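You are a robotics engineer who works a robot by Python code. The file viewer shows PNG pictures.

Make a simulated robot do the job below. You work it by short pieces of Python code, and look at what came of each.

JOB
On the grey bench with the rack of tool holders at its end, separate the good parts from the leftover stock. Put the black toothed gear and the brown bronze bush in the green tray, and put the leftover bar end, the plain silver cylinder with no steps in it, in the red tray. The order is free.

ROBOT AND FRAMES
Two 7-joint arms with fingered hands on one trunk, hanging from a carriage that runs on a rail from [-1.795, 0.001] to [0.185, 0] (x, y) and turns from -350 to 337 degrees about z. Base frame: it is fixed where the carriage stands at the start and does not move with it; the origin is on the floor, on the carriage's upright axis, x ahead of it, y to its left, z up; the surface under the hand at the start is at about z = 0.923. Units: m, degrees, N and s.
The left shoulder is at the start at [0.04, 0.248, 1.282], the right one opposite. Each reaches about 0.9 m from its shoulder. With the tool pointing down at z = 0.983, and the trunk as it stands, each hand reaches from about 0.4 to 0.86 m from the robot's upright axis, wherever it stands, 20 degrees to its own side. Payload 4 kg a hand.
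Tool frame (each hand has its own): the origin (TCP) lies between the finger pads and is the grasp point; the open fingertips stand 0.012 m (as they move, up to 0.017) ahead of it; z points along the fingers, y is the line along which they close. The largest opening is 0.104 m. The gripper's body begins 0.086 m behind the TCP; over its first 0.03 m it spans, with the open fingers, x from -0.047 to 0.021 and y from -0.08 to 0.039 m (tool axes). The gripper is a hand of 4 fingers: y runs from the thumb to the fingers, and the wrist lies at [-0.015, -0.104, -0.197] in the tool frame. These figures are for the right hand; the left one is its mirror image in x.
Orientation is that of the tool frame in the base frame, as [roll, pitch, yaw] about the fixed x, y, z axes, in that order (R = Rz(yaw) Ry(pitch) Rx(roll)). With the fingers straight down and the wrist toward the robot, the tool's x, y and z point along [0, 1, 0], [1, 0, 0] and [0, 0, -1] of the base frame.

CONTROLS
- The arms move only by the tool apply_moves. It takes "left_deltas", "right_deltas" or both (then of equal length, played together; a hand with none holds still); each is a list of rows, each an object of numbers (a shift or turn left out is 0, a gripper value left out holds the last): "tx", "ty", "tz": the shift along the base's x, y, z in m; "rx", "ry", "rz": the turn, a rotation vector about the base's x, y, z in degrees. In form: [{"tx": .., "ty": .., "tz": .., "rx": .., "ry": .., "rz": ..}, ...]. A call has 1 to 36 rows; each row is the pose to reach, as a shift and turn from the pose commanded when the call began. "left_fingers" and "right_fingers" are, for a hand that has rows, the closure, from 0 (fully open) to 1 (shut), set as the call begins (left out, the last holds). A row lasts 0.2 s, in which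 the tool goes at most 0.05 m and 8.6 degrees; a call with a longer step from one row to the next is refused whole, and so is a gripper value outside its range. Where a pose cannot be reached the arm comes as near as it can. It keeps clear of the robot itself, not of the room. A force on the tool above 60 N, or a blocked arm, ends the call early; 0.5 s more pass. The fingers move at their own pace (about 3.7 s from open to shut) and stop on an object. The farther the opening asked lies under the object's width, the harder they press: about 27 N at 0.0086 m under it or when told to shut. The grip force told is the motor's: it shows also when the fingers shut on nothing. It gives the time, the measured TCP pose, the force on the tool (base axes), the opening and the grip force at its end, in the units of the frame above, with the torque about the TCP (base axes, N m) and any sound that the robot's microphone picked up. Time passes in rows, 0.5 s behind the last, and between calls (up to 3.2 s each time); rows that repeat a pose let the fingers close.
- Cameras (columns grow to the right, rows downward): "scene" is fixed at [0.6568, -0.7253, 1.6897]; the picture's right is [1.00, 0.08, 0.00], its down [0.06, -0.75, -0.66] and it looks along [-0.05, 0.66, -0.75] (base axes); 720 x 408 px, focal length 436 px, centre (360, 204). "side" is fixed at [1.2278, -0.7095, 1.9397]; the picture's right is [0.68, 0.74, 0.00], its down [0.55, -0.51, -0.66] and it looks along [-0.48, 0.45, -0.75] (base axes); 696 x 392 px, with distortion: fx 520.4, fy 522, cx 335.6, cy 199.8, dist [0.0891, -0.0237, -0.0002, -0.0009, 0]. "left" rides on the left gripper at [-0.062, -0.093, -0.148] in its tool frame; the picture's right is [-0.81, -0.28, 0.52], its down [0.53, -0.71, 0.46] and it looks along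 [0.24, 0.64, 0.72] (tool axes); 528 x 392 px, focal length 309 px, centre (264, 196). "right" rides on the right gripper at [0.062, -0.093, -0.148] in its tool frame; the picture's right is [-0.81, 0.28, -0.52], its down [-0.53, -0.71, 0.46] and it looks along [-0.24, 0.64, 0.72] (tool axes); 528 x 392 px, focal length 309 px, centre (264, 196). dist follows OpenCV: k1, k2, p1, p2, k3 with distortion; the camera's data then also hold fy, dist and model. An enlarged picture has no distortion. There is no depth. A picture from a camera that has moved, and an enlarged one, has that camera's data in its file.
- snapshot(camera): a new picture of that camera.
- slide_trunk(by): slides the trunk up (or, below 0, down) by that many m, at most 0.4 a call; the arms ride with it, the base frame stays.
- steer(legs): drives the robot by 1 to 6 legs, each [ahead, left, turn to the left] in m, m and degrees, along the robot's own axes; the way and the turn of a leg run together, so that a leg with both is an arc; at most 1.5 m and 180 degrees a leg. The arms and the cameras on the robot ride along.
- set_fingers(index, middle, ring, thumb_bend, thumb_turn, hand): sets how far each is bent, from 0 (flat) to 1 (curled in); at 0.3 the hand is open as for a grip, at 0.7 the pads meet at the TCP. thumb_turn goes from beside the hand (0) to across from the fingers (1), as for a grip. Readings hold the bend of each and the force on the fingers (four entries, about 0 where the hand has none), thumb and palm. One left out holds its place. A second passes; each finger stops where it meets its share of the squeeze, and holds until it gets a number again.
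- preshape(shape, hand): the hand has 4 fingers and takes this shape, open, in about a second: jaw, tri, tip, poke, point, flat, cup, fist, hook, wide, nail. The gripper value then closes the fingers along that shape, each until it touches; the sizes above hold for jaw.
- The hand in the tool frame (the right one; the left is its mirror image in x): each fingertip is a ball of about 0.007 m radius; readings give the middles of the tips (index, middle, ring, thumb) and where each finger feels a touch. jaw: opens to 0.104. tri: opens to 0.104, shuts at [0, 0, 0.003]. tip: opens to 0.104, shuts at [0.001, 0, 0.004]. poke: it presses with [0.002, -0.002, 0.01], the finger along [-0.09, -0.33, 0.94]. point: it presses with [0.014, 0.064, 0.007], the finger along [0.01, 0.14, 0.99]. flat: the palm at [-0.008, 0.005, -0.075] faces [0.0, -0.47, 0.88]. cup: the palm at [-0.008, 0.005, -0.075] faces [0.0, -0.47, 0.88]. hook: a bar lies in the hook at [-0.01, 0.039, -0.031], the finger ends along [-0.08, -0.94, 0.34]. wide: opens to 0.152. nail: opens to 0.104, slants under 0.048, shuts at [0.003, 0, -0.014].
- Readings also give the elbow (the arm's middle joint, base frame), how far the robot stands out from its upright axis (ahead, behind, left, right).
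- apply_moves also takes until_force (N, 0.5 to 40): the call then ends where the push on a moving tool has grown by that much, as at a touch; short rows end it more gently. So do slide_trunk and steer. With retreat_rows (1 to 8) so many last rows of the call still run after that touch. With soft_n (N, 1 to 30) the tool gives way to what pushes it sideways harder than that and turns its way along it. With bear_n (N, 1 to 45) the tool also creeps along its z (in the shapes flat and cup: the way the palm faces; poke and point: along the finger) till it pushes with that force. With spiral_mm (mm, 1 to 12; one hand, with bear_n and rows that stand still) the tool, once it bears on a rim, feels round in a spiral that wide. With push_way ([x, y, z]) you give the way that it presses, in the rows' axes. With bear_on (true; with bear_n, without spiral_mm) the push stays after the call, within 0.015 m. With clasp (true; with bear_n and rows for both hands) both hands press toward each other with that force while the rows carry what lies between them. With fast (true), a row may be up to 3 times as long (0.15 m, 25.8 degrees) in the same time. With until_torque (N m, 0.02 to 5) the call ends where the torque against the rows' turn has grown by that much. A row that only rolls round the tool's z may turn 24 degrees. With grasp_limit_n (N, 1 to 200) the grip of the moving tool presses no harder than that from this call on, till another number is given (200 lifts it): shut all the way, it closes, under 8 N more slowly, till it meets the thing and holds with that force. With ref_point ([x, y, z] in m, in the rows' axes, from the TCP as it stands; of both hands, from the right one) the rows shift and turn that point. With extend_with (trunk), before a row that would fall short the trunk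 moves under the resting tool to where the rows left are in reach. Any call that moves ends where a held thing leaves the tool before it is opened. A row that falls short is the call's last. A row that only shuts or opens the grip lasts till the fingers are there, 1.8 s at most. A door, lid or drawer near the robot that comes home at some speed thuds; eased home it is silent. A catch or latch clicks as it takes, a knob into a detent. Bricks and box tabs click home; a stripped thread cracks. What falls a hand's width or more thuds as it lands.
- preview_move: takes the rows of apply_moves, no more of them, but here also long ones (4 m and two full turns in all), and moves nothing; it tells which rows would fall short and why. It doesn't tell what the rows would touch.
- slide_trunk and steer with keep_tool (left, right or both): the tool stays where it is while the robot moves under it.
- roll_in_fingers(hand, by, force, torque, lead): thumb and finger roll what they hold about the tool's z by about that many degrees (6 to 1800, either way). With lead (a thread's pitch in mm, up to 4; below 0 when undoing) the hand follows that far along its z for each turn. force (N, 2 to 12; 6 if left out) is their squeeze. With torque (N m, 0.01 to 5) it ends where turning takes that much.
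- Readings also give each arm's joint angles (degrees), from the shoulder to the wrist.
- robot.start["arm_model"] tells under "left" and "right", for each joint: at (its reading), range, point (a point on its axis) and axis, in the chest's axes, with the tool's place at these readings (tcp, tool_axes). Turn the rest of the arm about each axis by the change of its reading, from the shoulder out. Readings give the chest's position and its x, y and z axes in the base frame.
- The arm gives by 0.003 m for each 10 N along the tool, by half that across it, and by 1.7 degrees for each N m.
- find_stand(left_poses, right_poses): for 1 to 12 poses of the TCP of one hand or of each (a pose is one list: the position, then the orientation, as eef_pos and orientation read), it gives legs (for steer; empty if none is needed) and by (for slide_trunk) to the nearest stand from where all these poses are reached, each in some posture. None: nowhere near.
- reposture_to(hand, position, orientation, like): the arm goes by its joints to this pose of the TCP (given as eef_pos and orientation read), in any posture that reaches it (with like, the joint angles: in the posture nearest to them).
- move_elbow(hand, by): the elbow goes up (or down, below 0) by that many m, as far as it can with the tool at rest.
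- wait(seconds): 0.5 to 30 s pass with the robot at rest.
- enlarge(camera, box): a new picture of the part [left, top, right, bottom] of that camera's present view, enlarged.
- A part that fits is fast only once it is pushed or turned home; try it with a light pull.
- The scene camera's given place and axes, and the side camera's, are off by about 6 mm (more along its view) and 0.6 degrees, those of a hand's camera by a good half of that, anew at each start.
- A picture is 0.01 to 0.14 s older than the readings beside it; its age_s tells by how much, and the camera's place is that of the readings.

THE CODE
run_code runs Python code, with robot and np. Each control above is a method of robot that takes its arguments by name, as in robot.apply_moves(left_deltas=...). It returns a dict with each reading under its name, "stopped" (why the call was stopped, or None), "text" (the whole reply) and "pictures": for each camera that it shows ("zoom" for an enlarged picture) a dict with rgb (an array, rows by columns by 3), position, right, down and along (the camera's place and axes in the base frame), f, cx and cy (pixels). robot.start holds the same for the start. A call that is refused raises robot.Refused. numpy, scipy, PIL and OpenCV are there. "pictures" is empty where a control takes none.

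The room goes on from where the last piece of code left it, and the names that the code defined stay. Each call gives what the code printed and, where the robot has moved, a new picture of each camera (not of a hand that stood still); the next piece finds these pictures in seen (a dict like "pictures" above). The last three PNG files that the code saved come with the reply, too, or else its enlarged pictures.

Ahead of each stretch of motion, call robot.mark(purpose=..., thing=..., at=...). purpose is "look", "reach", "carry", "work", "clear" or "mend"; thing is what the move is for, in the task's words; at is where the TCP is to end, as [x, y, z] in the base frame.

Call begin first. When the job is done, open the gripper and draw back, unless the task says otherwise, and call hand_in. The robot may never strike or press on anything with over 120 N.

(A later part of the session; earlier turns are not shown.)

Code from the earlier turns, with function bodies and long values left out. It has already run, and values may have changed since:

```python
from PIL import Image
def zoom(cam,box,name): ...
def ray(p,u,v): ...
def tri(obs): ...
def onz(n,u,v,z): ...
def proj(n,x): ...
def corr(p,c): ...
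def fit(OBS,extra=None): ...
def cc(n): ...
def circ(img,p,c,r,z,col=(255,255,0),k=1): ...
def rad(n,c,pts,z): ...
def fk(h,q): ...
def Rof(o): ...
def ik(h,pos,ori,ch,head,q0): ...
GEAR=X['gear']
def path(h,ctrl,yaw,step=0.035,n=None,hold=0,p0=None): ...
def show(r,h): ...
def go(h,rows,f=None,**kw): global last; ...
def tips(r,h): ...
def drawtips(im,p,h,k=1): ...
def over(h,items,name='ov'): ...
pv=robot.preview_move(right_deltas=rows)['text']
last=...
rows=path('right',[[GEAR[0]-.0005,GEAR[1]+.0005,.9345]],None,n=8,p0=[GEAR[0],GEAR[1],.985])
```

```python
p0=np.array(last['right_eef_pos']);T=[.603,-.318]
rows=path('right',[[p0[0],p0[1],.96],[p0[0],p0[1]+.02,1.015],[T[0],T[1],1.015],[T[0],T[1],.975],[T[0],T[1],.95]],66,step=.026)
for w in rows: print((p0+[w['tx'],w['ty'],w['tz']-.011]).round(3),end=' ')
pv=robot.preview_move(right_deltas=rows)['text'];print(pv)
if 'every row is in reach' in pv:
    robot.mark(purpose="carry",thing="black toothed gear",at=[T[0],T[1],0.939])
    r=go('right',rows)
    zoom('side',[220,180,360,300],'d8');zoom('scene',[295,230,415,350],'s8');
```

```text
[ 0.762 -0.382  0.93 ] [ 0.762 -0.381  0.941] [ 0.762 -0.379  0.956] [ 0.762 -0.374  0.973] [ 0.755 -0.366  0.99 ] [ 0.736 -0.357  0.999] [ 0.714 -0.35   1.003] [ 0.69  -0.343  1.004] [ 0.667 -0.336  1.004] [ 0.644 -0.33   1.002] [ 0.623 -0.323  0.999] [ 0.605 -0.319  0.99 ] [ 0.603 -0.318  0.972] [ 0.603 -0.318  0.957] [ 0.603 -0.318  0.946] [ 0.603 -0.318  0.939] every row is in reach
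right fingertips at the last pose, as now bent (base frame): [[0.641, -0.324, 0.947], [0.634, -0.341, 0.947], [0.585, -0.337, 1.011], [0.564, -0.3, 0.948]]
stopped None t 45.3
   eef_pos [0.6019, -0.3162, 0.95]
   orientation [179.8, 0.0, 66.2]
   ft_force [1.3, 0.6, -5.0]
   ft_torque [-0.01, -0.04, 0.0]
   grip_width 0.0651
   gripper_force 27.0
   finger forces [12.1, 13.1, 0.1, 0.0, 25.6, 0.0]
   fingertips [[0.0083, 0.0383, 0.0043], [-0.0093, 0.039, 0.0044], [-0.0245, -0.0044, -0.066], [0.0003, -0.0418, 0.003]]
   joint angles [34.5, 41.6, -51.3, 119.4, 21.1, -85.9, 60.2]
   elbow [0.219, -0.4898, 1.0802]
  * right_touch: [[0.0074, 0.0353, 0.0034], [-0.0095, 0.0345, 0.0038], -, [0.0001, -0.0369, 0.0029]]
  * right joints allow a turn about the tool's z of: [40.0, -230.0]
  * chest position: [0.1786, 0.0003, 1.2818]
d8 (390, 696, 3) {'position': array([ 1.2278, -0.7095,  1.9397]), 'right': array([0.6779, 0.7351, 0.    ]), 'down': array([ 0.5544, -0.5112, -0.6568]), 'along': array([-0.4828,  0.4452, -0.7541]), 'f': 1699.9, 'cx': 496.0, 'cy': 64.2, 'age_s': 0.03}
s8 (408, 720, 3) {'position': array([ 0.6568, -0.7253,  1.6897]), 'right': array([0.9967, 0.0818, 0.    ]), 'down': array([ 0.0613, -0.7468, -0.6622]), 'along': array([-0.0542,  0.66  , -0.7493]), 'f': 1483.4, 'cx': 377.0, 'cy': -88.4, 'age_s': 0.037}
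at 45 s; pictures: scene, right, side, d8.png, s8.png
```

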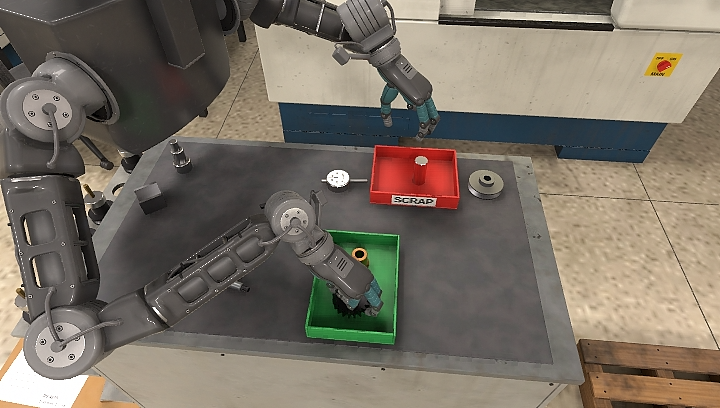

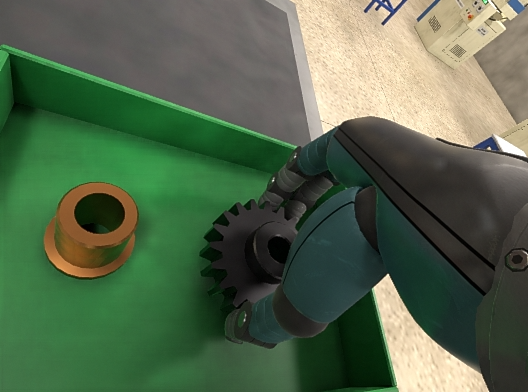

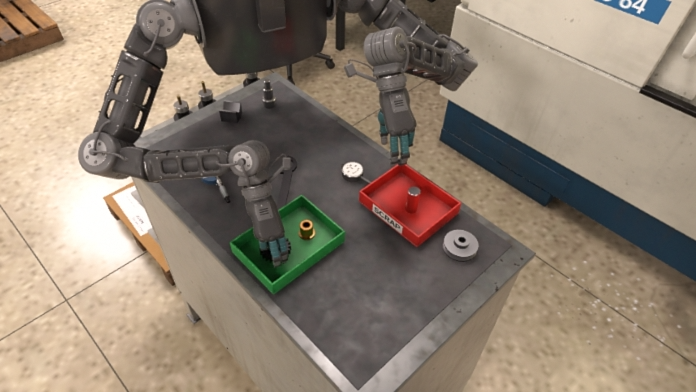

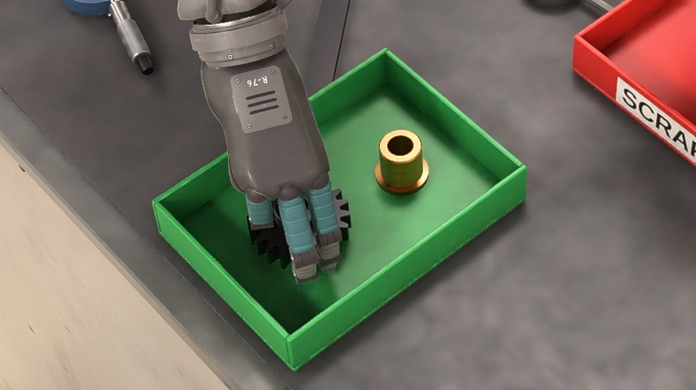

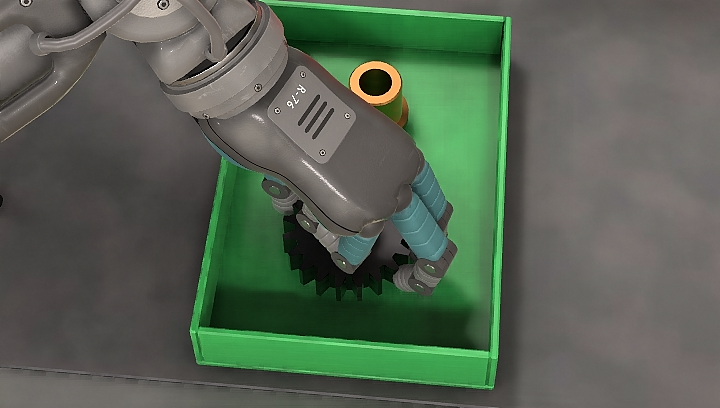

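```python
r=go('right',[{'tz':-z} for z in (.004,.007,.0095,.0115,.013,.0145,.016,.0175)],until_force=4.5)
if r['stopped'] and r['right_eef_pos'][2]<0.9415:
    p0=np.array(last['right_eef_pos']);PK=[.59,-.38,1.12]
    robot.mark(purpose="clear",thing="black toothed gear",at=PK)
    r=go('right',[{'tz':0.0}],0.13)
    rows=path('right',[[p0[0],p0[1],.99],[p0[0],p0[1],1.06],PK],66,step=.04)
    pv=robot.preview_move(right_deltas=rows)['text'];print(pv)
    if r['right_grip_width']>0.083 and 'every row is in reach' in pv: r=go('right',rows)
zoom('side',[215,150,485,305],'d8');zoom('scene',[280,135,520,355],'s8')
a=robot.start['pictures']['side']['rgb'];b=robot.snapshot(camera='side')['pictures']['side']['rgb']
Image.fromarray(np.vstack([a,b])).save('cmp.png')
```

```text
stopped stopped in row 7 (right hand): the force on the tool changed by as much as was asked; the commanded pose now lies on the row's line, as far along as the tool got t 47.3
   eef_pos [0.601, -0.3167, 0.9398]
   orientation [179.9, 0.1, 65.7]
   ft_force [-0.7, -0.5, -4.6]
   ft_torque [0.02, 0.01, 0.01]
   grip_width 0.065
   gripper_force 27.3
   finger forces [12.0, 13.8, 0.1, 0.0, 26.5, 0.1]
   fingertips [[0.0083, 0.0383, 0.0043], [-0.0093, 0.039, 0.0044], [-0.0245, -0.0044, -0.066], [0.0003, -0.0418, 0.003]]
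   joint angles [34.4, 41.8, -52.5, 118.6, 20.5, -84.9, 61.4]
   elbow [0.2132, -0.4886, 1.0799]
  * right_touch: [[0.0069, 0.0355, 0.004], [-0.0091, 0.0344, 0.0039], -, [-0.0005, -0.0365, 0.0031]]
  * right joints allow a turn about the tool's z of: [40.0, -230.0]
  * chest position: [0.1786, 0.0002, 1.2811]
  * stopped in row 7 (right hand): the force on the tool changed by as much as was asked; the commanded pose now lies on the row's line, as far along as the tool got
stopped None t 48.6
   eef_pos [0.6011, -0.3167, 0.9399]
   orientation [179.8, 0.1, 65.7]
   ft_force [0.2, -0.2, -0.1]
   ft_torque [0.02, -0.03, -0.02]
   grip_width 0.0929
   gripper_force 0.1
   finger forces [0.1, 0.1, 0.0, 0.0, 0.0, 0.1]
   fingertips [[0.009, 0.053, 0.0042], [-0.009, 0.0524, 0.0039], [-0.0251, -0.0072, -0.0565], [0.0005, -0.053, 0.0035]]
   joint angles [34.3, 41.8, -52.5, 118.7, 20.3, -84.9, 61.5]
   elbow [0.2162, -0.4871, 1.0779]
  * right_mean force: [0.07, -0.07, -0.74]
  * right joints allow a turn about the tool's z of: [40.0, -230.0]
  * chest position: [0.1788, 0.0001, 1.2811]
every row is in reach
right fingertips at the last pose, as now bent (base frame): [[0.643, -0.393, 1.115], [0.635, -0.409, 1.115], [0.575, -0.4, 1.175], [0.542, -0.359, 1.117]]
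stopped None t 50.6
   eef_pos [0.5921, -0.3808, 1.119]
   orientation [-179.7, 0.2, 66.2]
   ft_force [-1.3, 0.5, 0.2]
   ft_torque [-0.01, 0.05, 0.01]
   grip_width 0.0924
   gripper_force 0.1
   finger forces [0.0, 0.0, 0.0, 0.0, 0.1, 0.0]
   fingertips [[0.009, 0.053, 0.0042], [-0.009, 0.0524, 0.0039], [-0.025, -0.007, -0.0547], [0.0005, -0.053, 0.0035]]
   joint angles [47.9, 46.7, -36.0, 123.3, 42.7, -100.6, 51.0]
   elbow [0.2365, -0.5254, 1.1442]
  * right joints allow a turn about the tool's z of: [130.0, -220.0]
  * chest position: [0.1788, 0.0001, 1.2815]
d8 (390, 696, 3) {'position': array([ 1.2278, -0.7095,  1.9397]), 'right': array([0.6779, 0.7351, 0.    ]), 'down': array([ 0.5544, -0.5112, -0.6568]), 'along': array([-0.4828,  0.4452, -0.7541]), 'f': 1315.2, 'cx': 311.9, 'cy': 125.2, 'age_s': 0.019}
s8 (408, 720, 3) {'position': array([ 0.6568, -0.7253,  1.6897]), 'right': array([0.9967, 0.0818, 0.    ]), 'down': array([ 0.0613, -0.7468, -0.6622]), 'along': array([-0.0542,  0.66  , -0.7493]), 'f': 809.1, 'cx': 285.8, 'cy': 128.0, 'age_s': 0.026}
at 51 s; pictures: scene, right, side, d8.png, s8.png, cmp.png
```

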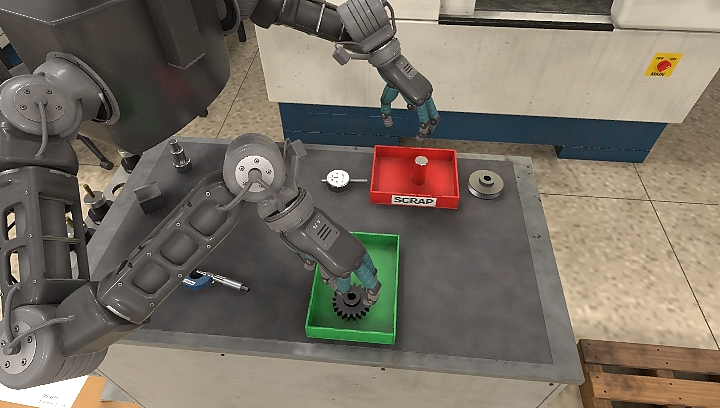

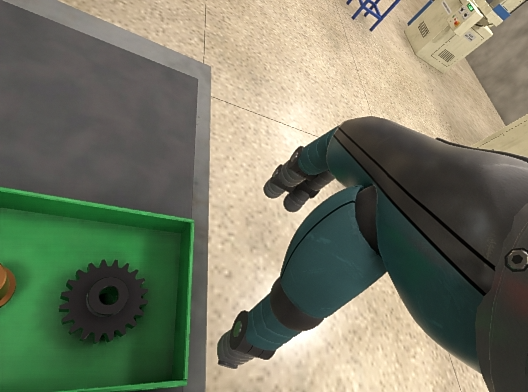

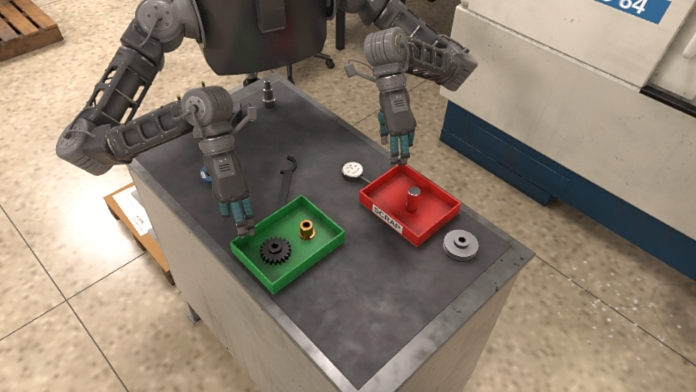

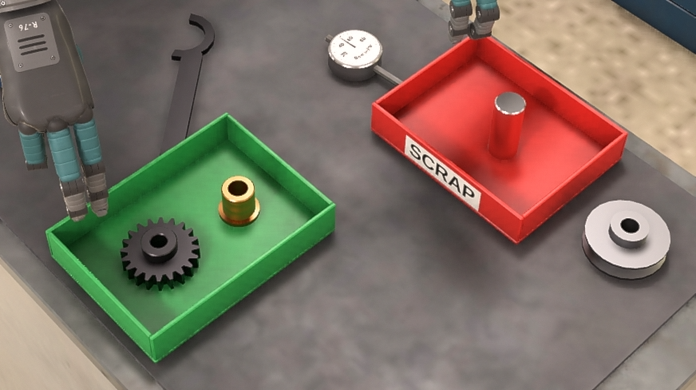

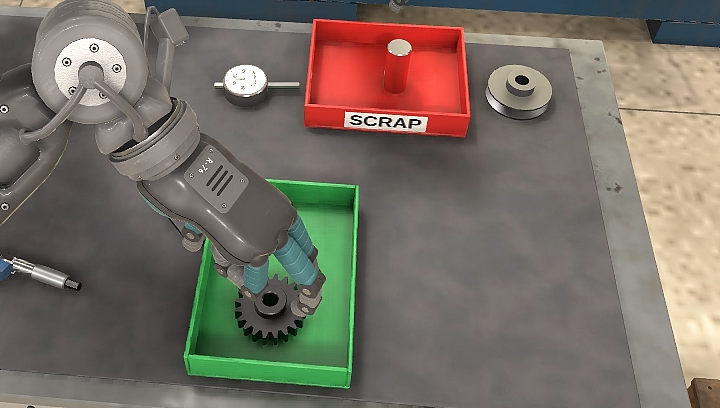

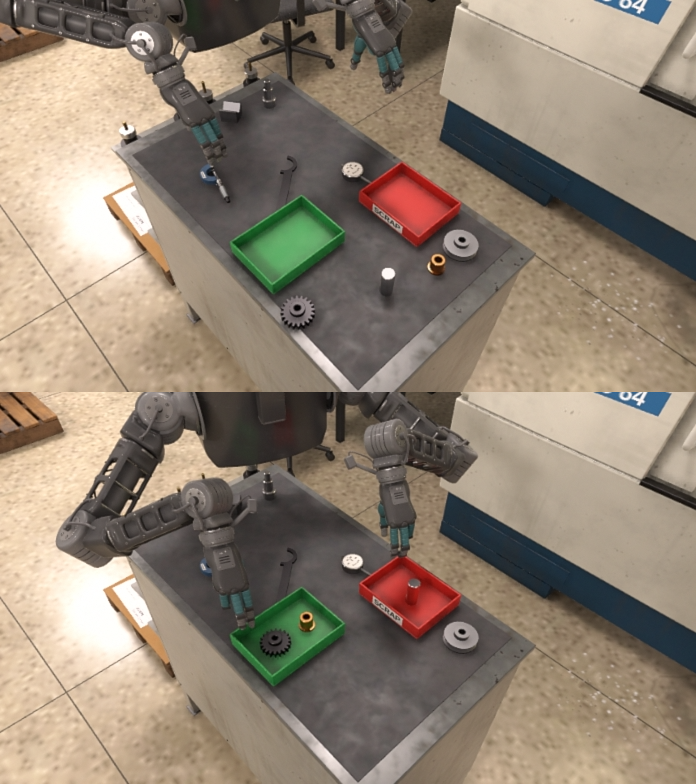

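Request:
hand_in()

```text
Handed in.
```

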